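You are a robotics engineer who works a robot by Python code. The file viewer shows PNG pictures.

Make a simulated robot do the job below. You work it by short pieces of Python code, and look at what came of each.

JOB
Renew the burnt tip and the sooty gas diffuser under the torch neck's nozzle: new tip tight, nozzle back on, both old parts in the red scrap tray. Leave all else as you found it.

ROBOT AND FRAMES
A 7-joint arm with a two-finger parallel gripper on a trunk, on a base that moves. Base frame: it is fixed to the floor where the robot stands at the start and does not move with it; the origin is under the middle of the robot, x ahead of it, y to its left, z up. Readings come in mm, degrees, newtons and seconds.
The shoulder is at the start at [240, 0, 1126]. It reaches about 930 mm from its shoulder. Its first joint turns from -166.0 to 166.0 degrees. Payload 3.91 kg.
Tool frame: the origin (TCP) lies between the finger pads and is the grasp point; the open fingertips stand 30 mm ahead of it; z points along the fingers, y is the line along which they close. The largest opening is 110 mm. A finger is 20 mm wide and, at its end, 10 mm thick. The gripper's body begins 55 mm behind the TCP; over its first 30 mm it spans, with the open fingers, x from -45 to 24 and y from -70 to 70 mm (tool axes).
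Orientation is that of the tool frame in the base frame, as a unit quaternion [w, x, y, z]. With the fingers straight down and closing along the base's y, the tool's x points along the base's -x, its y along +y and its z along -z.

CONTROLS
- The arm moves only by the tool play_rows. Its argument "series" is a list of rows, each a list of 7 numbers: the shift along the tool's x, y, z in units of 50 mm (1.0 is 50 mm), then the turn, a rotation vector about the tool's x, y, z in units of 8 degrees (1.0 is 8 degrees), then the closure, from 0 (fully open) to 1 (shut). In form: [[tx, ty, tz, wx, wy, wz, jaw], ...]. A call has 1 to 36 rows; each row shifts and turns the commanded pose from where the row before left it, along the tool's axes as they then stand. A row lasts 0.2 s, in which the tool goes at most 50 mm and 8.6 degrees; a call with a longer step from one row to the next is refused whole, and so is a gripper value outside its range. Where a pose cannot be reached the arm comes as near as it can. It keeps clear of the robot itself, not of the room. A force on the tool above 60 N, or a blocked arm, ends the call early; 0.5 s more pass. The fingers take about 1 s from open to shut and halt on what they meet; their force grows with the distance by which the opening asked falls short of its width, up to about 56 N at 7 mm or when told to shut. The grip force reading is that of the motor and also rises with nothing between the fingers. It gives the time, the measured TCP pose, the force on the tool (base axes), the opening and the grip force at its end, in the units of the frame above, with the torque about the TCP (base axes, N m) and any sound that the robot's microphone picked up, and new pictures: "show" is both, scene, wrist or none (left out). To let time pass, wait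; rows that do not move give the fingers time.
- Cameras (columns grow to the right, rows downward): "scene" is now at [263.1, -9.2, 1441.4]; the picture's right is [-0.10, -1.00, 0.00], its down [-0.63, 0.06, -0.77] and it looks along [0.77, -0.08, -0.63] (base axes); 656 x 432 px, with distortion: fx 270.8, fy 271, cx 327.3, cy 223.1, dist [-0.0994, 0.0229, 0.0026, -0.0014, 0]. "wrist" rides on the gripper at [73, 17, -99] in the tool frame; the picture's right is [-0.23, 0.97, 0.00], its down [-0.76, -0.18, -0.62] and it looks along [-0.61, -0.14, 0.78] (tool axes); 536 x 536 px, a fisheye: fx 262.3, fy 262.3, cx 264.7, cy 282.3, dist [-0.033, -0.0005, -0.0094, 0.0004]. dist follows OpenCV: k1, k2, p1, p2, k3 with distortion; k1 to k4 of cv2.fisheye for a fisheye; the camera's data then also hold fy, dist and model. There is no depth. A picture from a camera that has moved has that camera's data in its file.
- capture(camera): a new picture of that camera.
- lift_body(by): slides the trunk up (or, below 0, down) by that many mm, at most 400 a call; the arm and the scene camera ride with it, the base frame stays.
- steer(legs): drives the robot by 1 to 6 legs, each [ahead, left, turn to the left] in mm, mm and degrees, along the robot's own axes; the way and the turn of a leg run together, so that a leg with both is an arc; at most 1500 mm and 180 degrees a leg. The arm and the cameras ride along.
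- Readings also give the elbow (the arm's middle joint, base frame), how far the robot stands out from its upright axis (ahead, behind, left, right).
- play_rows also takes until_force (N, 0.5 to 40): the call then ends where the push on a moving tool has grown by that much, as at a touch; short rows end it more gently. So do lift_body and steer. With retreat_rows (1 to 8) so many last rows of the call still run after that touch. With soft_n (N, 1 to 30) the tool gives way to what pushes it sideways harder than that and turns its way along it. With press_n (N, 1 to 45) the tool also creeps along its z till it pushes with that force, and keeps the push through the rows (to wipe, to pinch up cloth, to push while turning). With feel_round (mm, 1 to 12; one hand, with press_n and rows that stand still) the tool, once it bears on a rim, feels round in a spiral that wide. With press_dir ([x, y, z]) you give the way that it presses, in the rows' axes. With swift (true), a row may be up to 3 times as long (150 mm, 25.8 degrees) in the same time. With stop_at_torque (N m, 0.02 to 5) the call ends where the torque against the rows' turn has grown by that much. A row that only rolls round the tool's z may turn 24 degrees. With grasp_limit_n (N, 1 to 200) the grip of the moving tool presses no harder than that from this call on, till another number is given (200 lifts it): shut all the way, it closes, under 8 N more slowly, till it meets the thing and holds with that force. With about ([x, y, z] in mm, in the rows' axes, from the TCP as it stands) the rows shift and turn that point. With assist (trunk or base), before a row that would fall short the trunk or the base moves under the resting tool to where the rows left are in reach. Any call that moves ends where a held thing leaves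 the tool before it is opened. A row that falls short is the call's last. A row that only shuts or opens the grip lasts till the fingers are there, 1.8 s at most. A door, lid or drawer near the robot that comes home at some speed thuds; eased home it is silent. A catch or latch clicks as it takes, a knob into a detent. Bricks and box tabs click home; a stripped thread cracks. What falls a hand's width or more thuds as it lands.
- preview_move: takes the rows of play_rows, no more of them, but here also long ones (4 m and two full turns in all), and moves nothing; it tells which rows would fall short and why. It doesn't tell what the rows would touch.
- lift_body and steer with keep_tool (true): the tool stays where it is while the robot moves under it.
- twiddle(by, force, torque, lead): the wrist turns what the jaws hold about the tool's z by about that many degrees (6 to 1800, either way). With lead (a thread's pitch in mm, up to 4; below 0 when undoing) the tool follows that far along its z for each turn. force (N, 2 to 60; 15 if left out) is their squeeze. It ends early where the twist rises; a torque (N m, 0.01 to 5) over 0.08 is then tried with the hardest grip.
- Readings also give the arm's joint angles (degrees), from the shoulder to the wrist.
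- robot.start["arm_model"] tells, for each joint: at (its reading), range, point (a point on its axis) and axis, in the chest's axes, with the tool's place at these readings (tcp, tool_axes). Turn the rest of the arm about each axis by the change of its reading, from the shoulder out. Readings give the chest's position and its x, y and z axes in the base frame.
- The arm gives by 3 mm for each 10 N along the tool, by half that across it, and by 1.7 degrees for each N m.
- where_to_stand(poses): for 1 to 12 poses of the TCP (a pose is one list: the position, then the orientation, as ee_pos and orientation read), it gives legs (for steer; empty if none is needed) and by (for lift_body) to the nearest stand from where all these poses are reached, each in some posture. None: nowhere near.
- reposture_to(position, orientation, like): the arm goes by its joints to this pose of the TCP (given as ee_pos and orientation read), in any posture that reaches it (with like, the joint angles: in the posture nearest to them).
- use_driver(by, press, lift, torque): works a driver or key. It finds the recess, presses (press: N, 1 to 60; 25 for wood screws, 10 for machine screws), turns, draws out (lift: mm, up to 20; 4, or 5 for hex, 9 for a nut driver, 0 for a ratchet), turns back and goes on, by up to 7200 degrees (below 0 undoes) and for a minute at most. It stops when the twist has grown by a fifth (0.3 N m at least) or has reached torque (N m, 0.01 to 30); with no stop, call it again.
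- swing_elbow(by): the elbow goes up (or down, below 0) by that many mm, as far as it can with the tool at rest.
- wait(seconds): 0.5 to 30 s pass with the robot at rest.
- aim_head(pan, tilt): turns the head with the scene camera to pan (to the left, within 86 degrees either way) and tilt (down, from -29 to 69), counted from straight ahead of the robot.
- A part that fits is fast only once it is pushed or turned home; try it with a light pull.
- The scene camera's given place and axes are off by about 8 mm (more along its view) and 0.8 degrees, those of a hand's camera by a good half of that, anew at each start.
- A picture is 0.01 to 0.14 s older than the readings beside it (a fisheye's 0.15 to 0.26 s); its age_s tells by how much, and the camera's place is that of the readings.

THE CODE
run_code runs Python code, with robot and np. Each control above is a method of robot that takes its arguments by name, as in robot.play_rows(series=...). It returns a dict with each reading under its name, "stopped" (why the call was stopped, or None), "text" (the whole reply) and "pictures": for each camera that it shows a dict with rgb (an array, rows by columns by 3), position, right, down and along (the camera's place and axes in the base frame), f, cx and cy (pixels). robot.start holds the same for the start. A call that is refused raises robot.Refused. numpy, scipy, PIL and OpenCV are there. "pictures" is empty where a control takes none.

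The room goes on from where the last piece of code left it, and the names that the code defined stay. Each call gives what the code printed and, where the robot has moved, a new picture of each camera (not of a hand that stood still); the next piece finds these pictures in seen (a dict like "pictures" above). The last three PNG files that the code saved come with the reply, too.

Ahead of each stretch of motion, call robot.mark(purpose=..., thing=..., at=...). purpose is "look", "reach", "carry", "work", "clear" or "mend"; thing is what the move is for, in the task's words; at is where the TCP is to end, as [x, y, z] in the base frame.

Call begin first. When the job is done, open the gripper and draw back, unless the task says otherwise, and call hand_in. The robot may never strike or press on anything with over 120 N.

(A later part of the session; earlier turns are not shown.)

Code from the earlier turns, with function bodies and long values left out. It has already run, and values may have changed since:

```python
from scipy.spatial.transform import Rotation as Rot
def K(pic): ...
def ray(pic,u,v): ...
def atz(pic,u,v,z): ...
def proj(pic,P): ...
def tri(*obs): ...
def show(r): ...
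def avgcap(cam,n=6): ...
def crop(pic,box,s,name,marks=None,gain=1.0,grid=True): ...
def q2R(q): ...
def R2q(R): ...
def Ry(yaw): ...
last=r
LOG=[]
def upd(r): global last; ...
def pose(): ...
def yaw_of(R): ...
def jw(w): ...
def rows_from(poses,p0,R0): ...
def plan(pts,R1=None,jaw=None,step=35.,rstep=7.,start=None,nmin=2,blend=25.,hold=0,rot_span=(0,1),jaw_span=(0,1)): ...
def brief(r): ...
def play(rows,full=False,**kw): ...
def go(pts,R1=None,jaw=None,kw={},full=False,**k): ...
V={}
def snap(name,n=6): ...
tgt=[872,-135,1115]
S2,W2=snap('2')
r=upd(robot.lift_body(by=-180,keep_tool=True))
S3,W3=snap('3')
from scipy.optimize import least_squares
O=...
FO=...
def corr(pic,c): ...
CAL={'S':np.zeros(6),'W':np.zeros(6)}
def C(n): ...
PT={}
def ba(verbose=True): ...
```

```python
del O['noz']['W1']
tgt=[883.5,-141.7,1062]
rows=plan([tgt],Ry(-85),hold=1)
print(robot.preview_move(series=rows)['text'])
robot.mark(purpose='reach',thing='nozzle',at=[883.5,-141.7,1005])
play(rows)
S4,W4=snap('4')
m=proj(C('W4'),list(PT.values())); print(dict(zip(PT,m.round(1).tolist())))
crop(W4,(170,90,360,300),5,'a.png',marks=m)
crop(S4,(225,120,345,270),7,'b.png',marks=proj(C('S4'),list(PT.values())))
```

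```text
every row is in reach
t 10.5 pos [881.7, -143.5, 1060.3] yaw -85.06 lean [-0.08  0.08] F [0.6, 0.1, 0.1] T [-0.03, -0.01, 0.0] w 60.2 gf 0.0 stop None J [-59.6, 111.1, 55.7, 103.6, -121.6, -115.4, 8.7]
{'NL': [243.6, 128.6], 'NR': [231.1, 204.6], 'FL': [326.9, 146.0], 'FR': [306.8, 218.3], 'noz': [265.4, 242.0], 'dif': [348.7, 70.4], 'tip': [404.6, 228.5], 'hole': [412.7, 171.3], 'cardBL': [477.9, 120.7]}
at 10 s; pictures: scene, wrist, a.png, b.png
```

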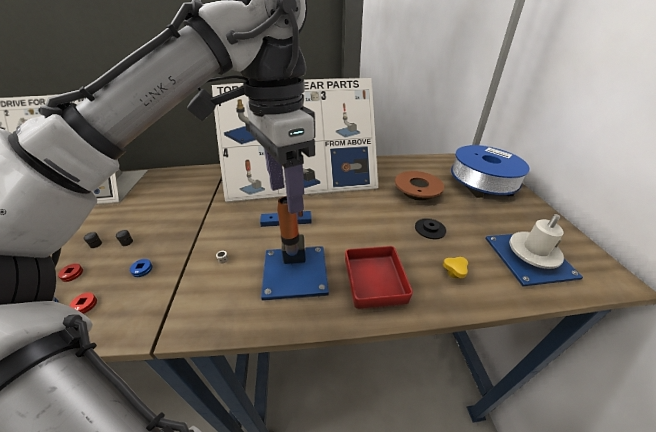

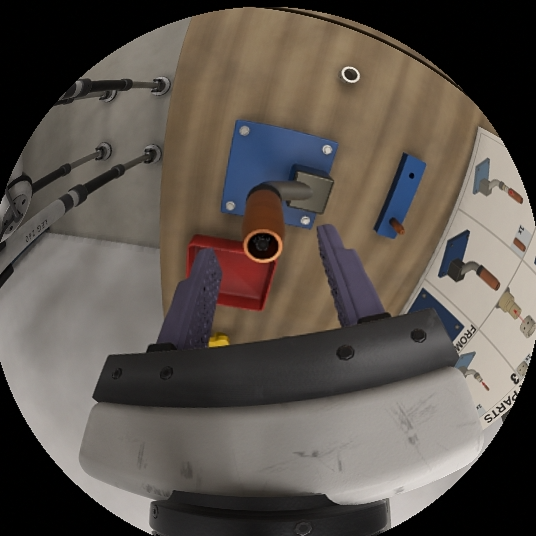

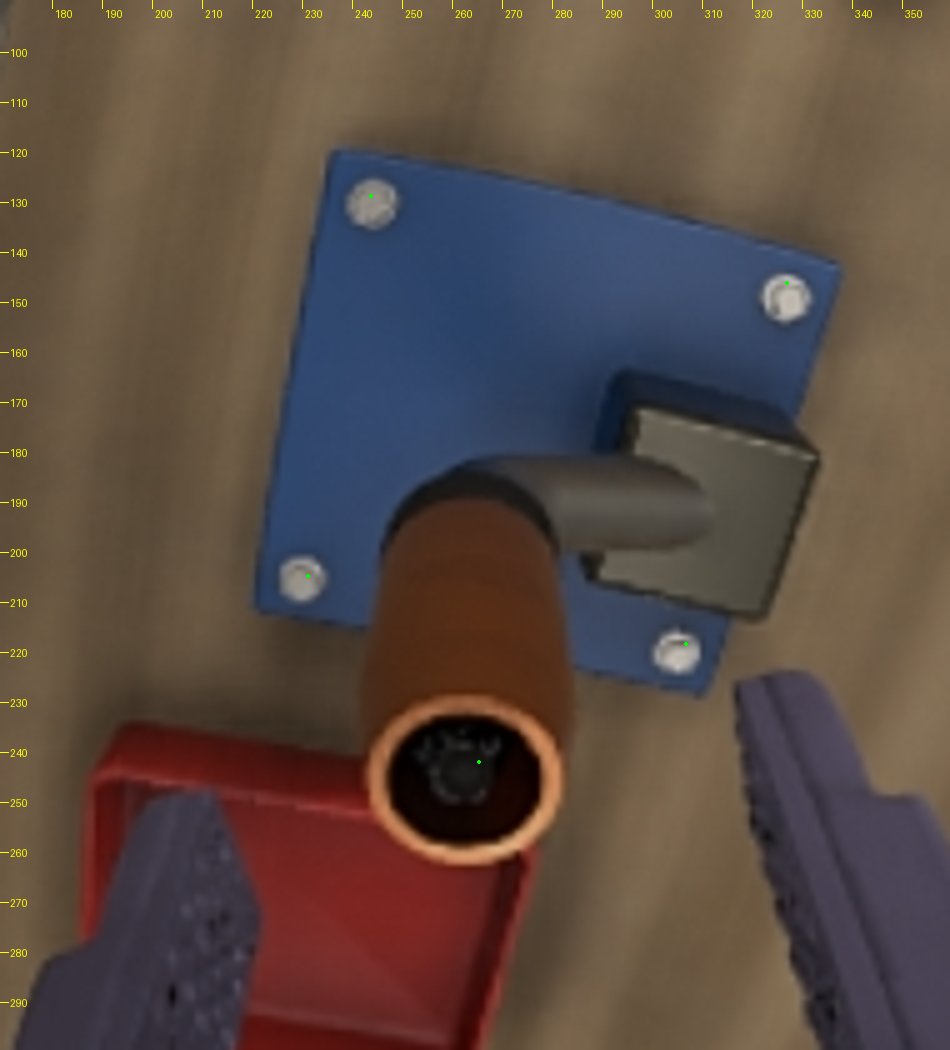

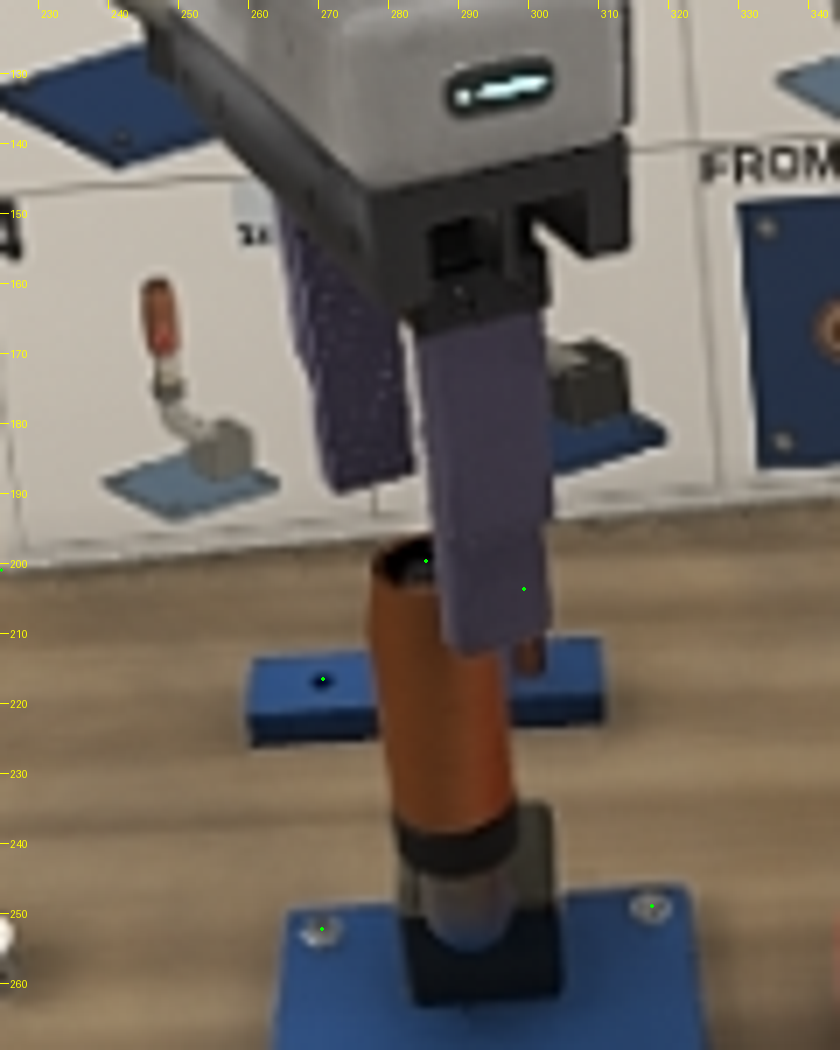

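```python
print(last['text'])
crop(W4,(325,50,445,250),5,'a.png',marks=m)
crop(W4,(400,120,536,440),4,'b.png',grid=False)
```

```text
clock: 10.5
ee_pos: [881.7, -143.5, 1060.3]
orientation: [-0.001, 0.676, 0.737, 0.0]
wrist_force: [0.6, 0.1, 0.1]
torque: [-0.03, -0.01, 0.0]
grip_width: 60.2
gripper_force: 0.0
joint angles: [-59.6, 111.1, 55.7, 103.6, -121.6, -115.4, 8.7]
elbow: [776.6, 157.7, 1093.5]
joints allow a turn about the tool's z of: [160.0, -60.0]
trunk travel left (down, up): [-461.0, 222.0]
robot x, y, heading: [285.6, 37.2, -18.6]
stands out: [687.0, 340.0, 340.0, 340.0]
chest position: [416.7, -5.2, 946.7]
chest axes: [[0.949, -0.3153, -0.0001], [0.3153, 0.949, 0.0], [0.0001, 0.0, 1.0]]
head pan, tilt: [-5.6, 39.4]
at 10 s; pictures: a.png, b.png
```

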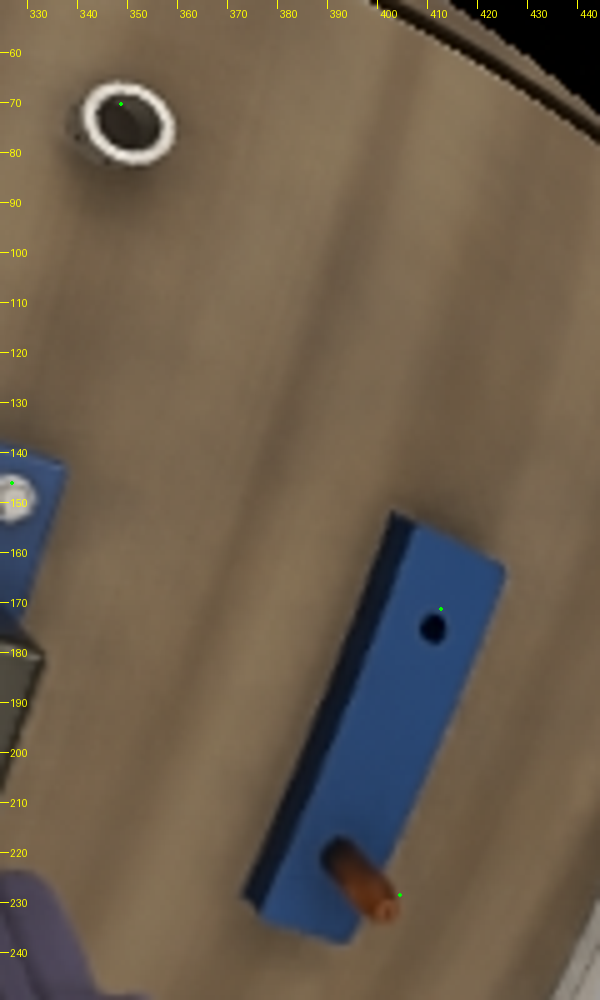

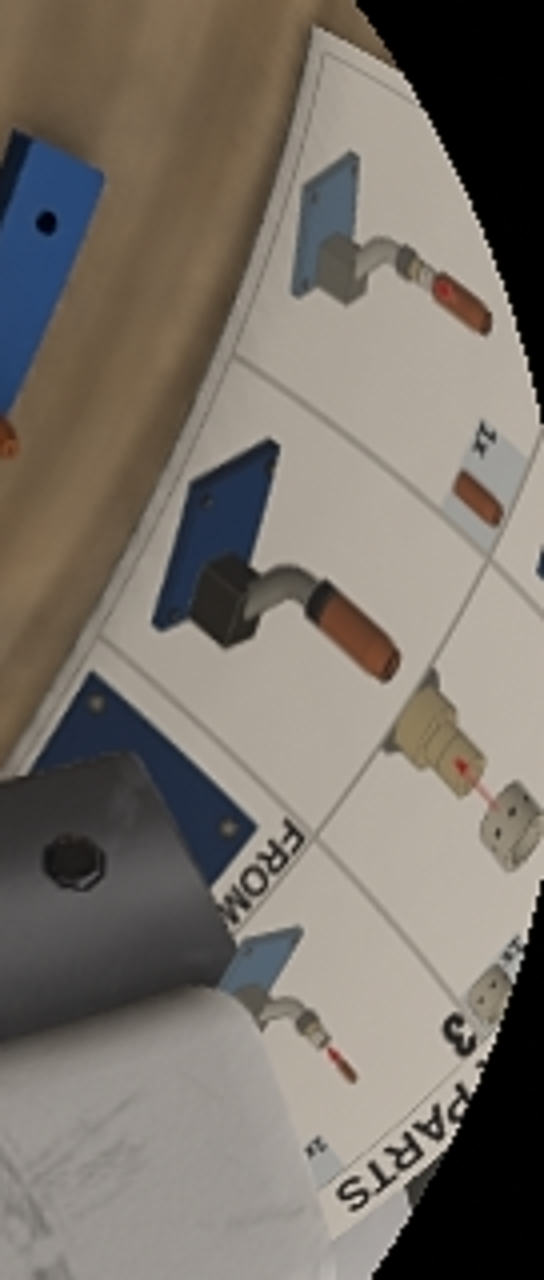

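```python
for k,px in {'NL':(243.9,130.1),'NR':(229.9,205.1),'FL':(326.7,149.1),'FR':(304.9,219.9),'noz':(262.7,245.8),'dif':(350.3,74.1),'hole':(410.9,175.1),'tip':(401.7,231.5),'cardBL':(478,126.3)}.items(): O[k]['W4']=px
FO+= [('S4',(1,1),(272.4,189.8)),('S4',(-1,1),(283.6,186.9))]
ba()
def circ(c,r,z=None,n=24,R=None):
    c=np.array([c[0],c[1],c[2] if z is None else z],float); t=np.linspace(0,2*np.pi,n,endpoint=False)
    d=np.stack([r*np.cos(t),r*np.sin(t),0*t],1)
    if R is not None: d=R.apply(d)
    return c+d
N=PT['noz']
M=np.vstack([circ(N,10.5),circ(N,12.5,N[2]-15),circ(N,12.5,N[2]-70)])
crop(W4,(220,160,310,280),8,'a.png',marks=proj(C('W4'),M),gain=1.4)
crop(W2,(230,160,310,240),10,'b.png',marks=proj(C('W2'),M),gain=1.4)
crop(S3,(260,185,320,265),12,'c.png',marks=proj(C('S3'),M))
```

```text
S [-3.02 -7.24 24.    0.5   0.51  0.54] [1.66 1.97 2.02 0.22 0.2  0.19]
W [ 0.38 -1.77 -7.28 -0.01 -0.16 -0.35] [0.64 0.72 1.38 0.13 0.15 0.18]
fing [ 9.55 30.05] cost 62.10861006870939
NL [864.86 -85.5  861.46] [0.71 0.71 1.6 ]
NR [ 833.25 -176.21  862.08] [0.68 0.73 1.67]
FL [ 955.26 -116.79  861.7 ] [0.89 0.81 1.78]
FR [ 923.6  -207.49  861.93] [0.86 0.85 1.87]
noz [ 881.16 -141.82 1028.44] [0.52 0.46 1.12]
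dif [990.17 -22.66 864.64] [1.12 0.97 1.87]
tip [1044.16 -213.98  897.11] [1.66 1.18 2.17]
hole [1067.29 -148.39  865.11] [1.73 1.11 2.38]
cardBL [1202.43  -57.81  853.23] [4.33 1.55 4.31]
[(('NR', 'W4'), [0.6, 2.8]), (('dif', 'W2'), [-1.3, 2.2]), (('tip', 'W2'), [-1.0, -1.9]), (('tip', 'W4'), [1.8, -0.1]), (('cardBL', 'W3'), [-2.7, 1.3]), (('cardBL', 'W4'), [0.2, -4.4]), (('fing', 'W3', 1, -1), [1.9, 0.0]), (('fing', 'W3', -1, -1), [2.3, 0.3])]
at 10 s; pictures: a.png, b.png, c.png
```

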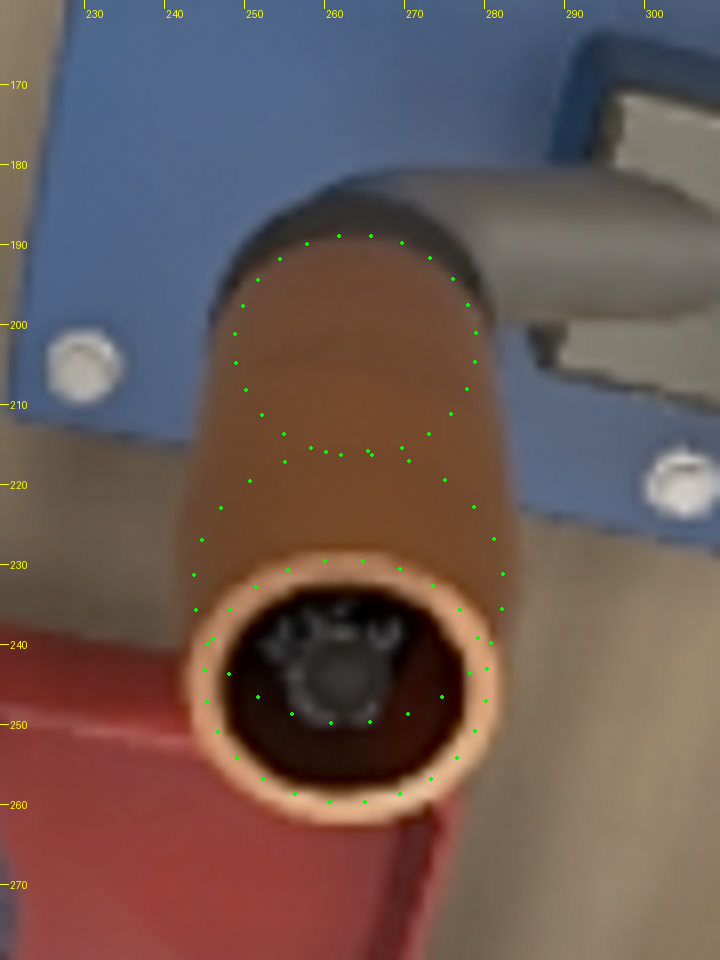

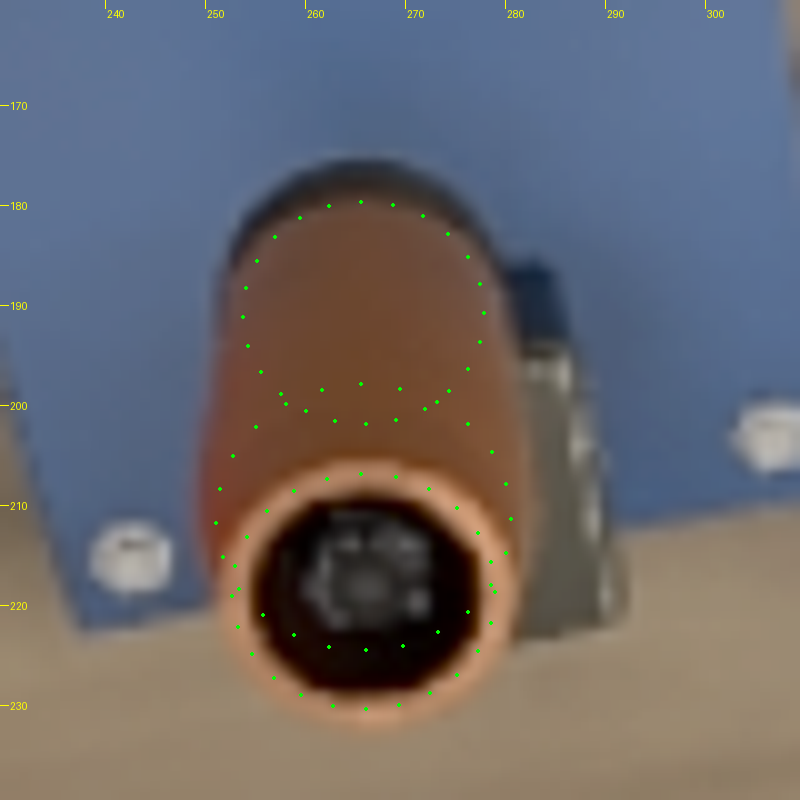

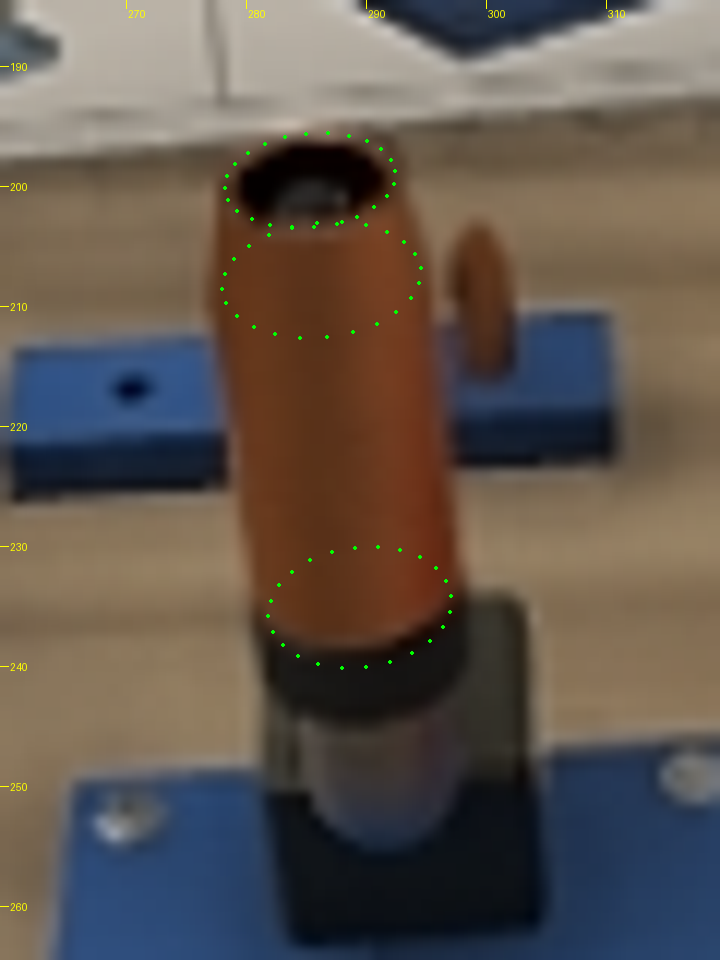

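```python
def corr(pic,c):
    M=np.stack([pic['right'],pic['down'],pic['along']],1)
    M2=M@Rot.from_rotvec(np.radians(c[3:6])).as_matrix()
    q=dict(pic); q['position']=pic['position']+M@c[:3]; q['right'],q['down'],q['along']=M2.T
    if len(c)>6:
        q['f']=pic['f']*(1+c[6]/100); q['fy']=pic['fy']*(1+c[6]/100); q['cx']=pic['cx']+c[7]; q['cy']=pic['cy']+c[8]
    return q
DV={}
def ba(fs=1.5,cs=2.0,pn=.3,an=.05):
    names=[n for n in O if len(O[n])>1]
    views=sorted({v for n in names for v in O[n]}|{f[0] for f in FO})
    P0=[tri(*[(V[v],*px) for v,px in O[n].items()])[0] for n in names]
    x0=np.r_[np.zeros(18),10,30,np.ravel(P0),np.zeros(6*len(views))]
    nP=20+3*len(names)
    def res(x,det=False):
        c={'S':x[:9],'W':x[9:18]}; out=[];lab=[]
        dv={v:x[nP+6*i:nP+6*i+6] for i,v in enumerate(views)}
        pics={v:corr(V[v],c[v[0]]+np.r_[dv[v],0,0,0]) for v in views}
        for i,n in enumerate(names):
            for v,px in O[n].items():
                out.append((proj(pics[v],x[20+3*i:23+3*i])[0]-px)/0.35); lab.append((n,v))
        for v,(sx,sy),px in FO:
            p,R=V[v]['tcp']; out.append((proj(pics[v],p+R.apply([sx*x[18],sy*V[v]['w']/2,x[19]]))[0]-px)/1.0); lab.append(('fing',v,sx,sy))
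        if det: return out,lab,dv
        pr=[x[:9]/[8,8,12,.8,.8,.8,fs,cs,cs],x[9:18]/[4.5,4.5,6,.45,.45,.45,fs,cs,cs],[(x[18]-9.5)/1.,(x[19]-30)/.7]]
        for v in views: pr.append(dv[v]/(np.array([pn,pn,pn,an,an,an])*(4 if v[1:]=='0' else 1)))
        return np.concatenate(out+pr)
    s=least_squares(res,x0,loss='soft_l1',f_scale=2.0); x=s.x
    sd=np.sqrt(np.diag(np.linalg.inv(s.jac.T@s.jac)))
    CAL['S'],CAL['W']=x[:9],x[9:18]
    print('S',x[:9],sd[:9]);print('W',x[9:18],sd[9:18]);print('fing',x[18:20],'cost',s.cost)
    for i,n in enumerate(names): PT[n]=x[20+3*i:23+3*i]; print(n,PT[n],sd[20+3*i:23+3*i])
    o,l,dv=res(x,True); DV.update(dv)
    print([(a,b.round(1).tolist()) for a,b in zip(l,o) if np.abs(b).max()>1.5])
ba(); print(DV)
ba(fs=.01,cs=.01,pn=.6,an=.2); print(DV)
ba(pn=.5,an=.15); print(DV)
for n in ['W0','W1','W2','W3','W4']:
    p,R=V[n]['tcp']; print(n,R.inv().apply(V[n]['position']-p),R.inv().apply(V[n]['along'])*57.3,R.inv().apply(V[n]['right'])*57.3)
```

```text
S [-0.98 -6.43 20.53  0.71  0.36  0.42  0.18  0.31 -0.33] [1.81 2.09 4.24 0.38 0.37 0.19 0.79 1.68 1.66]
W [ 0.48 -2.29 -1.5  -0.83  0.43 -0.28 -1.73  2.67  3.18] [0.59 0.74 1.91 0.37 0.35 0.18 0.53 1.46 1.6 ]
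fing [ 9.36 29.99] cost 50.559496286719806
NL [864.73 -85.45 861.09] [0.69 0.65 1.6 ]
NR [ 833.01 -176.4   861.99] [0.63 0.67 1.67]
FL [ 954.93 -116.6   862.44] [0.87 0.76 1.82]
FR [ 923.35 -207.29  862.86] [0.82 0.81 1.89]
noz [ 881.2  -141.85 1028.98] [0.47 0.45 1.11]
dif [989.77 -21.97 865.26] [1.1  0.96 1.83]
tip [1042.89 -213.03  899.39] [1.66 1.18 2.27]
hole [1066.34 -147.56  867.1 ] [1.76 1.1  2.51]
cardBL [1203.95  -55.92  853.55] [4.68 1.67 4.46]
[(('NR', 'W4'), [0.2, 3.1]), (('dif', 'W2'), [-0.8, 2.6]), (('tip', 'W2'), [-0.7, -2.2]), (('tip', 'W4'), [2.0, 0.2]), (('hole', 'W4'), [1.7, -1.2]), (('cardBL', 'W3'), [-2.3, 1.4])]
{'S0': array([ 0.09,  0.51, -0.21, -0.03,  0.03, -0.05]), 'S1': array([-0.03, -0.09,  0.04,  0.02, -0.01,  0.01]), 'S2': array([-0.07,  0.11, -0.02, -0.03, -0.02, -0.  ]), 'S3': array([ 0.02, -0.12, -0.02,  0.02,  0.01, -0.  ]), 'S4': array([ 0.07,  0.06,  0.02, -0.01,  0.01, -0.  ]), 'W1': array([ 0.09, -0.01,  0.02, -0.  ,  0.01,  0.02]), 'W2': array([-0.1 , -0.16,  0.16,  0.03, -0.03,  0.05]), 'W3': array([ 0.15,  0.33,  0.14, -0.05, -0.02,  0.02]), 'W4': array([-0.13, -0.14, -0.37,  0.01,  0.06, -0.17])}
S [-2.6  -9.33 25.15  0.21  0.41  0.57  0.    0.   -0.  ] [2.18 2.54 2.55 0.32 0.3  0.29 0.01 0.01 0.01]
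W [ 0.19 -1.64 -5.09  0.04  0.01 -0.17 -0.    0.    0.  ] [0.84 0.92 1.55 0.23 0.23 0.27 0.01 0.01 0.01]
fing [ 9.31 30.04] cost 26.634647569106136
NL [866.41 -85.35 860.36] [1.38 1.24 2.35]
NR [ 835.25 -176.27  859.83] [1.35 1.39 2.4 ]
FL [ 957.01 -116.51  860.19] [1.67 1.36 2.54]
FR [ 925.92 -207.67  859.44] [1.61 1.55 2.55]
noz [ 882.16 -141.83 1028.22] [0.93 0.74 1.38]
dif [991.01 -22.19 864.44] [1.88 1.4  2.6 ]
tip [1047.33 -214.42  894.03] [2.34 1.84 2.78]
hole [1070.08 -148.15  862.56] [2.6  1.75 3.16]
cardBL [1208.85  -57.02  848.34] [5.98 2.16 5.69]
[]
{'S0': array([ 0.3 ,  0.59, -0.33,  0.19,  0.01, -0.03]), 'S1': array([-0.  , -0.1 ,  0.17,  0.14,  0.01,  0.04]), 'S2': array([-0.08,  0.18, -0.03, -0.18, -0.07, -0.01]), 'S3': array([-0.05, -0.2 , -0.09,  0.06,  0.  ,  0.  ]), 'S4': array([ 0.09,  0.04,  0.02, -0.03,  0.08,  0.  ]), 'W1': array([ 0.02,  0.04, -0.16, -0.08, -0.05,  0.08]), 'W2': array([-0.05,  0.16,  0.6 ,  0.1 , -0.1 ,  0.16]), 'W3': array([ 0.46,  0.11,  0.42, -0.14, -0.18,  0.09]), 'W4': array([-0.42, -0.36, -1.12,  0.13,  0.52, -0.74])}
S [-1.05 -8.44 21.3   0.47  0.31  0.56  0.22  0.19 -0.71] [2.31 2.67 4.41 0.42 0.41 0.26 0.92 1.7  1.71]
W [ 0.22 -1.87 -2.57 -0.2   0.18 -0.16 -1.14  1.06  0.98] [0.78 0.9  1.93 0.32 0.32 0.25 0.63 1.35 1.35]
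fing [ 9.29 30.02] cost 29.59506127832919
NL [865.16 -84.9  860.93] [1.19 1.07 2.14]
NR [ 833.74 -175.84  860.87] [1.19 1.16 2.24]
FL [ 955.62 -116.04  861.37] [1.45 1.21 2.4 ]
FR [ 924.31 -207.05  861.02] [1.4  1.36 2.48]
noz [ 881.47 -141.69 1028.75] [0.8  0.66 1.3 ]
dif [989.97 -21.48 865.16] [1.67 1.4  2.39]
tip [1045.   -213.4   896.39] [2.21 1.72 2.83]
hole [1068.04 -147.35  864.66] [2.4  1.63 3.11]
cardBL [1207.94  -55.6   849.8 ] [5.8  2.29 5.4 ]
[]
{'S0': array([ 0.19,  0.75, -0.53,  0.15,  0.02, -0.06]), 'S1': array([ 0.02, -0.15,  0.09,  0.11,  0.01,  0.03]), 'S2': array([-0.08,  0.14, -0.02, -0.11, -0.06, -0.01]), 'S3': array([-0.04, -0.13, -0.03,  0.06, -0.01, -0.  ]), 'S4': array([ 0.09,  0.06,  0.02, -0.04,  0.07,  0.  ]), 'W1': array([ 0.06,  0.04, -0.03, -0.05,  0.  ,  0.06]), 'W2': array([-0.11, -0.01,  0.46,  0.1 , -0.07,  0.15]), 'W3': array([ 0.4 ,  0.23,  0.28, -0.12, -0.12,  0.06]), 'W4': array([-0.34, -0.29, -0.92,  0.04,  0.27, -0.67])}
W0 [ 72.7   14.8  -98.85] [-34.69  -8.11  44.88] [-13.03  55.8    0.02]
W1 [ 72.96  14.87 -98.06] [-34.92  -8.14  44.69] [-13.07  55.79  -0.06]
W2 [  71.79   15.15 -100.66] [-34.8   -8.19  44.79] [-13.02  55.8    0.09]
W3 [ 73.52  15.41 -96.88] [-34.71  -8.    44.88] [-13.08  55.79  -0.18]
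W4 [ 72.5   17.47 -98.12] [-34.75  -8.05  44.84] [-12.9   55.83   0.02]
at 10 s; pictures: none, as the robot has not moved
```

```python
AM=robot.start['arm_model']
def fk(r):
    q=np.array(r['joint angles'])-AM['at']
    p=np.array(AM['tcp'],float); R=Rot.from_matrix(np.array(AM['tool_axes']).T)
    for i in range(6,-1,-1):
        Q=Rot.from_rotvec(np.radians(q[i])*np.array(AM['axis'][i])); c=np.array(AM['point'][i])
        p=c+Q.apply(p-c); R=Q*R
    Cm=Rot.from_matrix(np.array(r['chest axes']).T)
    return np.array(r['chest position'])+Cm.apply(p), Cm*R
def camR(pic): return Rot.from_matrix(np.stack([pic['right'],pic['down'],pic['along']],1))
MT={}
def mount():
    ws=[n for n in V if n[0]=='W']
    MT['R']=Rot.concatenate([V[n]['tcp'][1].inv()*camR(V[n]) for n in ws]).mean()
    MT['p']=np.array([73,16.7,-98.8])
mount(); print(MT['R'].as_matrix().T.round(4).tolist())
def tcp_cam(pic):
    R=camR(pic)*MT['R'].inv(); return pic['position']-R.apply(MT['p']),R
def ps(p,R): return str(p)+' yaw %.2f '%yaw_of(R)+str(np.degrees(R.apply([0,0,1])[:2]))
for n,r in zip(['W0','W1','W2','W3','W4'],[robot.start,None]+LOG):
    print(n,'cam',ps(*tcp_cam(V[n])),'| read',ps(*V[n]['tcp']),'| fk',ps(*fk(r)) if r else '')
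print([V['S%d'%i]['position'] for i in range(5)])
```

```text
[[-0.2272, 0.9738, -0.0003], [-0.7616, -0.1779, -0.6231], [-0.6069, -0.1413, 0.7821]]
W0 cam [ 484.6   181.06 1180.5 ] yaw -0.01 [ 0.   -0.01] | read [ 484.5  183.  1180.6] yaw 0.00 [0.11 0.  ] | fk [ 485.16  183.08 1179.68] yaw 0.09 [ 0.02 -0.09]
W1 cam [ 800.95   58.86 1179.12] yaw -18.35 [ 0.07 -0.06] | read [ 801.2   60.8 1179.6] yaw -18.30 [-0.11  0.02] | fk 
W2 cam [ 874.44 -138.15 1116.53] yaw -18.18 [ 0.35 -0.06] | read [ 873.8 -136.1 1114.6] yaw -18.19 [0.36 0.06] | fk [ 874.27 -138.01 1115.33] yaw -18.18 [0.3  0.03]
W3 cam [ 873.97 -138.02 1115.64] yaw -18.37 [0.32 0.02] | read [ 874.9 -137.2 1117.7] yaw -18.30 [ 0.32 -0.17] | fk [ 874.28 -137.17 1116.27] yaw -18.27 [ 0.37 -0.05]
W4 cam [ 882.6  -143.87 1059.56] yaw -84.94 [-0.12  0.12] | read [ 881.7 -143.5 1060.3] yaw -85.06 [-0.08  0.08] | fk [ 882.84 -142.97 1059.97] yaw -84.91 [-0.07  0.16]
[array([ 263.1,   -9.2, 1441.4]), array([ 530. ,  -52.6, 1441.4]), array([ 530.2,  -52.5, 1440.7]), array([ 530.2,  -52.6, 1261.7]), array([ 530.3,  -52.6, 1261.5])]
at 10 s; pictures: none, as the robot has not moved
```

```python
MT['p']=np.array([73,16.8,-98.9])
for i in '01234':
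    t=tcp_cam(V['W'+i]); V['W'+i]['tcp']=V['S'+i]['tcp']=t
def pose(): return tcp_cam(robot.capture(camera='wrist')['pictures']['wrist'])
def brief(r):
    print('t',r['clock'],'pose',ps(*pose()),'read',r['ee_pos'],'F',r['wrist_force'],'T',r['torque'],'w',r['grip_width'],'gf',r['gripper_force'],'stop',r['stopped'],'J',r['joint angles'])
ba(fs=.5,cs=.5,pn=.5,an=.2); print(DV)
print(atz(C('W4'),262.7,245.8,PT['noz'][2]),atz(C('W2'),266.2,219,PT['noz'][2]))
```

```text
S [-1.46 -7.86 25.02  0.33  0.37  0.55  0.16  0.01 -0.06] [2.23 2.52 3.16 0.33 0.31 0.29 0.46 0.49 0.49]
W [-0.56 -3.03 -2.58 -0.01 -0.01 -0.17 -0.42  0.09  0.13] [0.78 0.89 1.7  0.24 0.24 0.27 0.42 0.48 0.49]
fing [ 9.33 29.99] cost 22.391117300766183
NL [865.23 -85.86 858.96] [1.34 1.22 2.25]
NR [ 834.01 -176.66  858.66] [1.33 1.34 2.32]
FL [ 955.68 -116.99  858.94] [1.61 1.34 2.48]
FR [ 924.54 -207.97  858.38] [1.56 1.52 2.51]
noz [ 881.25 -142.29 1026.5 ] [0.85 0.71 1.32]
dif [989.77 -22.7  862.96] [1.81 1.41 2.51]
tip [1045.69 -214.63  892.99] [2.32 1.84 2.8 ]
hole [1068.49 -148.51  861.43] [2.57 1.74 3.15]
cardBL [1208.05  -57.32  846.38] [5.93 2.23 5.59]
[]
{'S0': array([ 0.18,  0.65, -0.37,  0.07,  0.02, -0.04]), 'S1': array([-0.01, -0.01,  0.09,  0.02,  0.01,  0.03]), 'S2': array([-0.01, -0.03,  0.01,  0.04, -0.01,  0.01]), 'S3': array([-0.02, -0.02, -0.05, -0.05,  0.  , -0.01]), 'S4': array([ 0.02, -0.01,  0.  ,  0.01,  0.02,  0.  ]), 'W1': array([ 0.02,  0.02, -0.06, -0.05, -0.04,  0.07]), 'W2': array([-0.02,  0.02,  0.44,  0.12, -0.1 ,  0.15]), 'W3': array([ 0.2 , -0.05,  0.22, -0.1 , -0.18,  0.11]), 'W4': array([-0.21, -0.02, -0.7 ,  0.03,  0.45, -0.74])}
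[ 880.54 -142.43 1026.5 ] [ 881.63 -142.18 1026.5 ]
at 10 s; pictures: none, as the robot has not moved
```

```python
tgt=[880.8,-142.4,1003]
robot.mark(purpose='reach',thing='nozzle',at=tgt)
go([tgt],Ry(-85),jaw=jw(42),step=20,hold=1)
S5,W5=snap('5')
m=proj(C('W5'),list(PT.values())); print(dict(zip(PT,m.round(1).tolist())))
N=PT['noz']
M=np.vstack([circ(N,12),circ(N,14,N[2]-15),circ(N,14,N[2]-65)])
crop(W5,(180,80,380,380),4,'a.png',marks=np.vstack([m,proj(C('W5'),M)]),gain=1.3)
```

```text
t 11.6 pose [ 882.3  -142.47 1003.75] yaw -84.99 [-0.08  0.12] read [879.9, -141.9, 1004.0] F [0.4, -0.6, 0.0] T [-0.02, -0.01, 0.01] w 42.4 gf 0.1 stop None J [-63.7, 109.8, 61.3, 111.3, -120.1, -107.6, 9.2]
{'NL': [238.7, 136.0], 'NR': [224.7, 226.3], 'FL': [339.3, 157.8], 'FR': [313.0, 241.7], 'noz': [263.9, 316.0], 'dif': [366.7, 67.5], 'tip': [423.5, 254.6], 'hole': [434.3, 188.1], 'cardBL': [500.6, 132.2]}
at 12 s; pictures: scene, wrist, a.png
```

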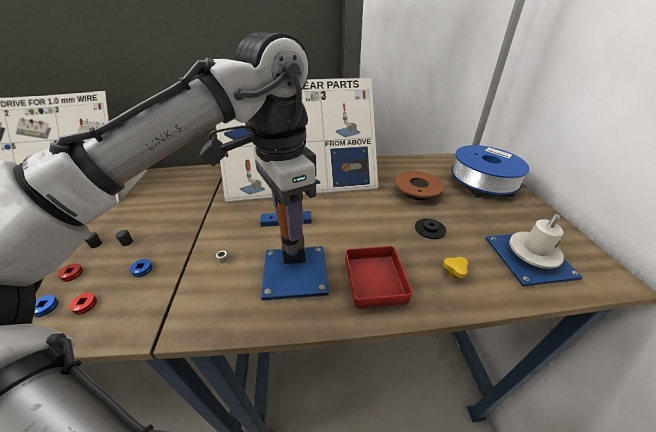

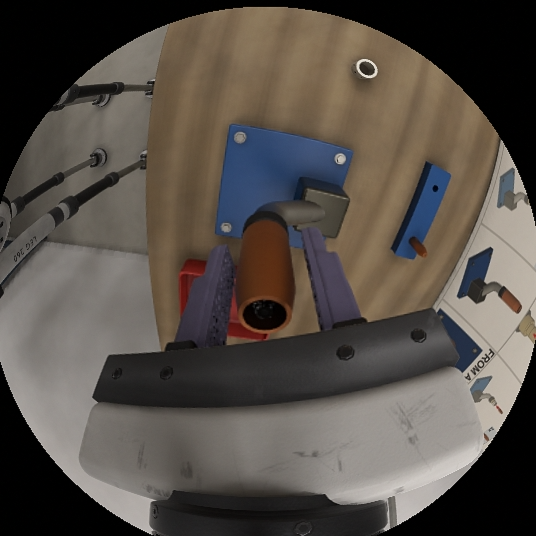

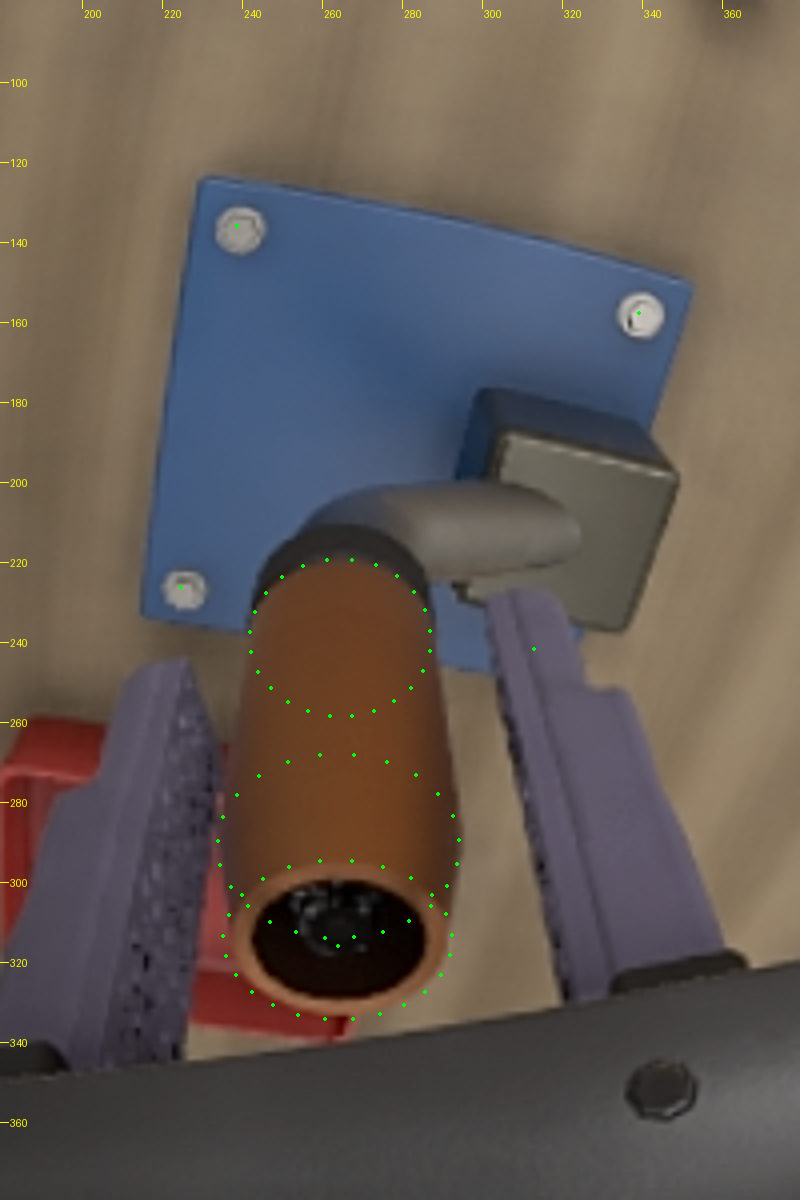

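```python
for k,px in {'NL':(239.6,137.0),'NR':(225.5,227.0),'FL':(339.7,158.2),'noz':(264.2,315.3)}.items(): O[k]['W5']=px
FO+=[('W5',(1,-1),(226,244)),('W5',(1,1),(301,228))]
robot.mark(purpose='reach',thing='nozzle',at=[881.3,-142.3,1003.7])
p,R=pose()
d=R.inv().apply(np.array([881.3,-142.3,p[2]])-p)/50
play([[*d,0,0,0,jw(36)],[0,0,0,0,0,0,1],[0,0,0,0,0,0,1],[0,0,0,0,0,0,1]],full=True)
S6,W6=snap('6')
```

```text
clock: 13.1
ee_pos: [879.4, -141.9, 1004.0]
orientation: [-0.002, 0.676, 0.737, 0.001]
wrist_force: [0.2, -0.6, -0.1]
mean force: [-0.36, 0.05, 0.35]
torque: [-0.01, 0.01, 0.0]
grip_width: 28.3
gripper_force: 56.2
joint angles: [-63.7, 109.7, 61.2, 111.3, -120.2, -107.6, 9.2]
elbow: [770.7, 176.5, 1085.2]
joints allow a turn about the tool's z of: [160.0, -60.0]
trunk travel left (down, up): [-461.0, 222.0]
robot x, y, heading: [285.6, 37.2, -18.6]
stands out: [684.0, 340.0, 353.0, 340.0]
chest position: [416.6, -5.2, 946.8]
chest axes: [[0.949, -0.3153, 0.0], [0.3153, 0.949, 0.0], [0.0, 0.0, 1.0]]
head pan, tilt: [-5.6, 39.4]
t 13.1 pose [ 881.82 -142.45 1003.75] yaw -85.03 [-0.1   0.13] read [879.4, -141.9, 1004.0] F [0.2, -0.6, -0.1] T [-0.01, 0.01, 0.0] w 28.3 gf 56.2 stop None J [-63.7, 109.7, 61.2, 111.3, -120.2, -107.6, 9.2]
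at 13 s; pictures: scene, wrist
```

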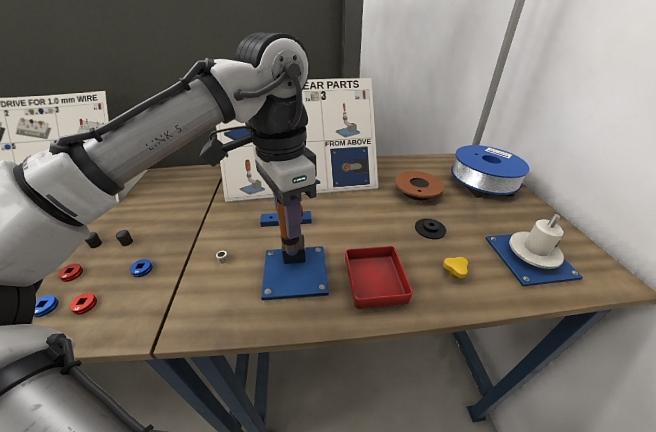

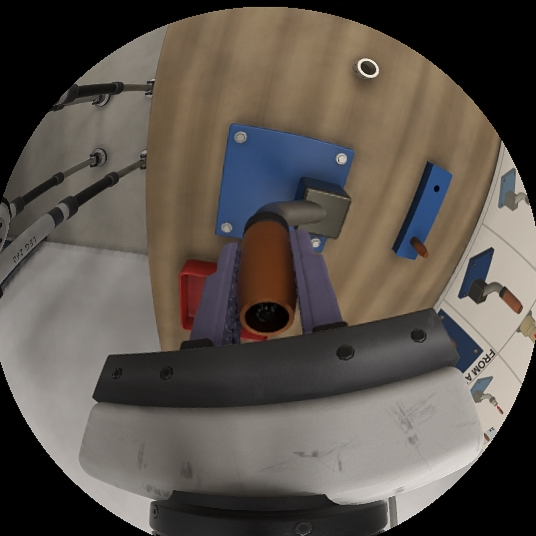

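```python
NOZ_POSE=pose()
robot.mark(purpose='work',thing='nozzle',at=[881.8,-142.4,1032])
play([[0,0,-4/50,0,0,-3/8,1]]*7,until_force=35,full=True)
S7,W7=snap('7')
crop(S7,(255,170,325,270),9,'a.png')
```

```text
clock: 15.0
ee_pos: [879.8, -141.3, 1030.9]
orientation: [0.0, 0.531, 0.847, 0.001]
wrist_force: [0.4, -0.7, -1.2]
torque: [-0.04, 0.03, 0.01]
grip_width: 28.3
gripper_force: 55.7
joint angles: [-65.4, 115.5, 61.2, 107.8, -124.4, -106.3, -8.5]
elbow: [751.0, 175.6, 1116.0]
joints allow a turn about the tool's z of: [180.0, -30.0]
trunk travel left (down, up): [-461.0, 222.0]
robot x, y, heading: [285.6, 37.2, -18.6]
stands out: [680.0, 340.0, 348.0, 340.0]
chest position: [415.4, -4.5, 945.0]
chest axes: [[0.949, -0.3153, -0.0002], [0.3153, 0.949, 0.0], [0.0002, 0.0, 1.0]]
head pan, tilt: [-5.6, 39.4]
heard: pop
t 15.0 pose [ 880.78 -141.16 1032.1 ] yaw -64.02 [0.06 0.01] read [879.8, -141.3, 1030.9] F [0.4, -0.7, -1.2] T [-0.04, 0.03, 0.01] w 28.3 gf 55.7 stop None J [-65.4, 115.5, 61.2, 107.8, -124.4, -106.3, -8.5]
at 15 s; pictures: scene, wrist, a.png
```

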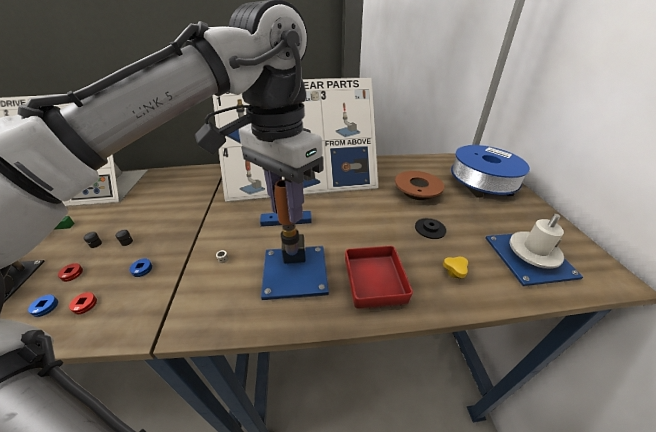

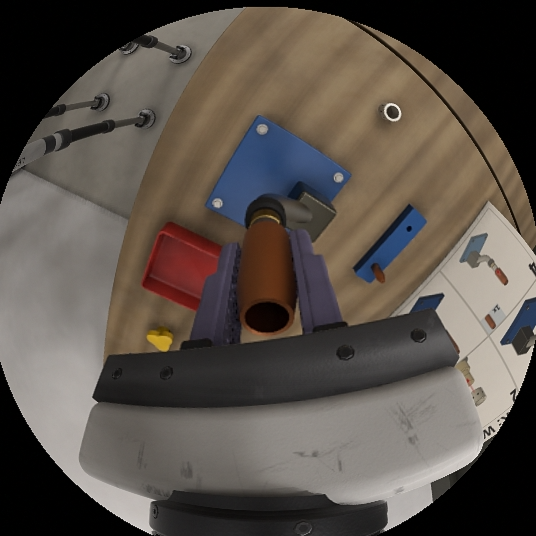

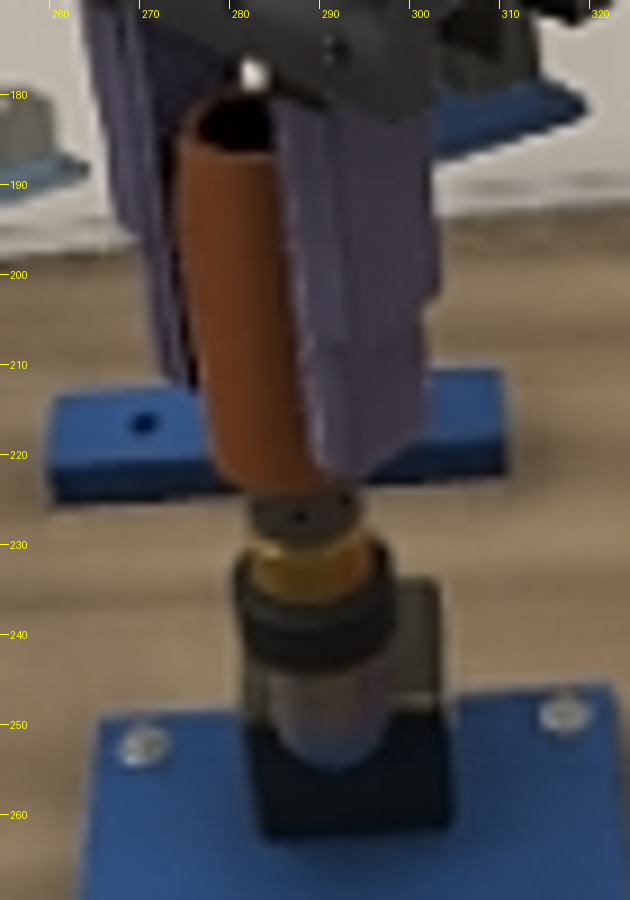

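```python
REST=np.array([900,0.])
p,R=pose()
rows=plan([[881.3,-141.8,1092],[REST[0],REST[1],1075],[REST[0],REST[1],904]],Ry(-64),step=30,blend=16)
print(len(rows),robot.preview_move(series=rows)['text'])
```

```text
16 every row is in reach
at 15 s; pictures: scene, wrist
```

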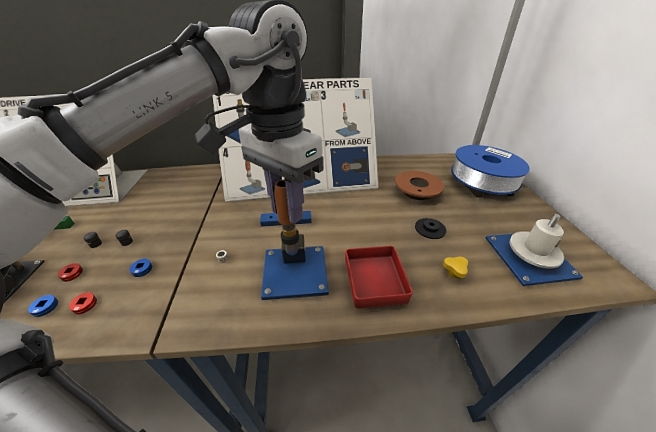

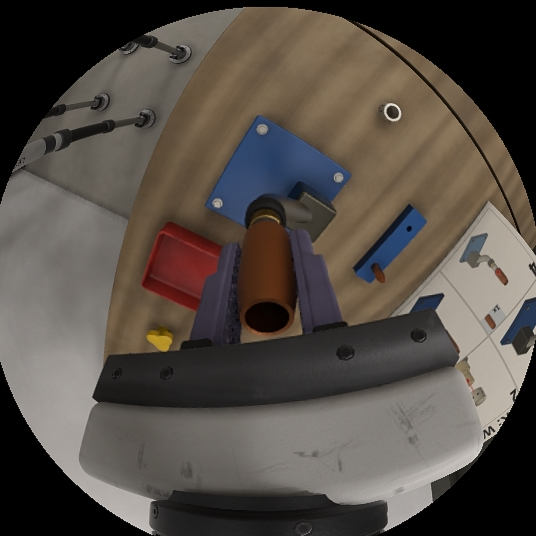

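```python
robot.mark(purpose='carry',thing='nozzle',at=[900,0,890])
rows=plan([[881.3,-141.8,1098],[REST[0],REST[1],1075],[REST[0],REST[1],904]],Ry(-64),step=30,blend=16)
play(rows)
S8,W8=snap('8')
play([[0,0,3/50,0,0,0,1]]*8,until_force=3,full=True)
S9,W9=snap('9')
crop(S9,(150,170,330,320),6,'a.png')
```

```text
t 18.7 pose [898.67  -1.15 903.43] yaw -63.92 [ 0.1 -0. ] read [897.9, -0.8, 904.5] F [-0.2, 1.1, -1.7] T [-0.02, 0.01, 0.01] w 28.3 gf 56.1 stop None J [-86.2, 103.0, 71.0, 119.8, -110.8, -99.4, 8.1]
clock: 20.5
ee_pos: [900.1, 0.3, 887.5]
orientation: [0.001, 0.529, 0.848, 0.0]
wrist_force: [0.1, 0.5, -0.3]
torque: [-0.02, 0.02, -0.01]
grip_width: 28.3
gripper_force: 55.1
joint angles: [-86.3, 101.5, 72.6, 120.9, -108.9, -98.5, 7.8]
elbow: [672.2, 274.9, 1027.4]
joints allow a turn about the tool's z of: [160.0, -80.0]
trunk travel left (down, up): [-461.0, 222.0]
robot x, y, heading: [285.6, 37.2, -18.6]
stands out: [654.0, 340.0, 420.0, 340.0]
chest position: [415.8, -4.3, 946.1]
chest axes: [[0.949, -0.3153, 0.0], [0.3153, 0.949, 0.0], [0.0, 0.0, 1.0]]
head pan, tilt: [-5.6, 39.4]
stopped in row 7: the force on the tool changed by as much as was asked; the commanded pose now lies on the row's line, as far along as the tool got
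t 20.5 pose [899.83  -0.99 889.15] yaw -64.02 [ 0.14 -0.01] read [900.1, 0.3, 887.5] F [0.1, 0.5, -0.3] T [-0.02, 0.02, -0.01] w 28.3 gf 55.1 stop stopped in row 7: the force on the tool changed by as much as was asked; the commanded pose now lies on the row's line, as far along as the tool got J [-86.3, 101.5, 72.6, 120.9, -108.9, -98.5, 7.8]
at 21 s; pictures: scene, wrist, a.png
```

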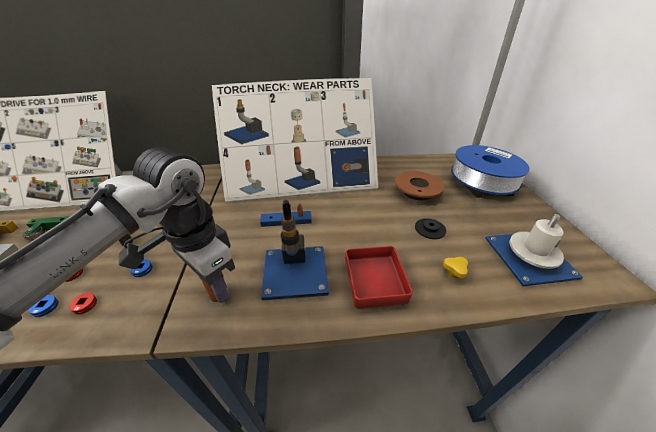

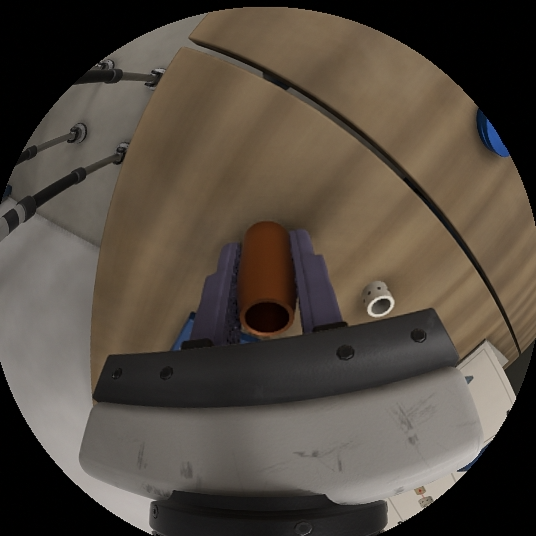

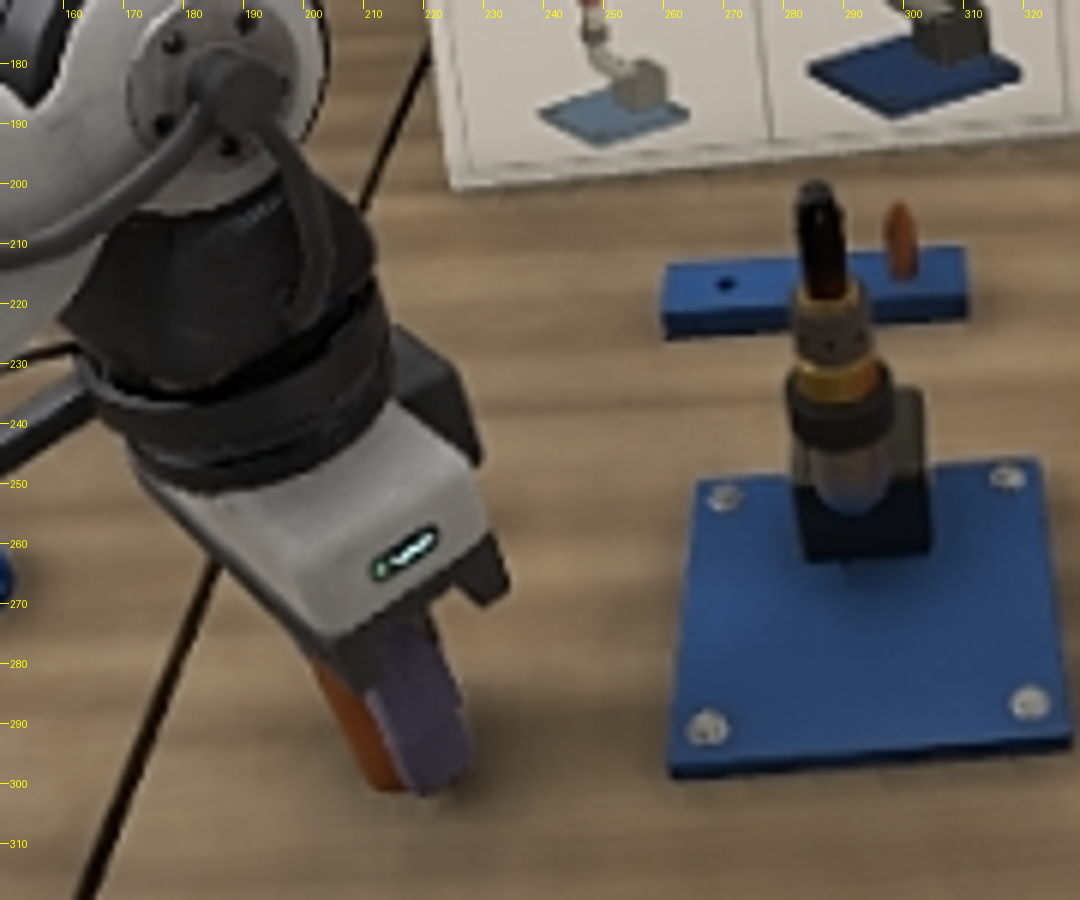

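```python
NOZ_REST=pose()
AX=np.array([881.2,-142.3])
zs=np.arange(950,1031,10)
M=[[*AX,z] for z in zs]
crop(S9,(265,190,315,255),16,'a.png',marks=proj(C('S9'),M),gain=1.5)
print(dict(zip(zs,proj(C('S9'),M).round(1).tolist())))
crop(W9,(350,270,410,330),14,'b.png',marks=proj(C('W9'),[PT['dif']]))
m=proj(C('W7'),list(PT.values())); print(dict(zip(PT,m.round(1).tolist())))
crop(W7,(200,95,430,295),5,'c.png',marks=m)
```

```text
{np.int64(950): [289.8, 238.2], np.int64(960): [289.3, 233.6], np.int64(970): [288.7, 229.0], np.int64(980): [288.1, 224.1], np.int64(990): [287.5, 219.2], np.int64(1000): [286.9, 214.1], np.int64(1010): [286.3, 208.8], np.int64(1020): [285.6, 203.4], np.int64(1030): [284.9, 197.8]}
{'NL': [262.9, 129.2], 'NR': [217.5, 202.3], 'FL': [337.9, 178.0], 'FR': [288.6, 241.0], 'noz': [266.7, 277.3], 'dif': [392.4, 113.9], 'tip': [380.6, 281.1], 'hole': [407.3, 229.4], 'cardBL': [486.1, 202.7]}
at 21 s; pictures: a.png, b.png, c.png
```

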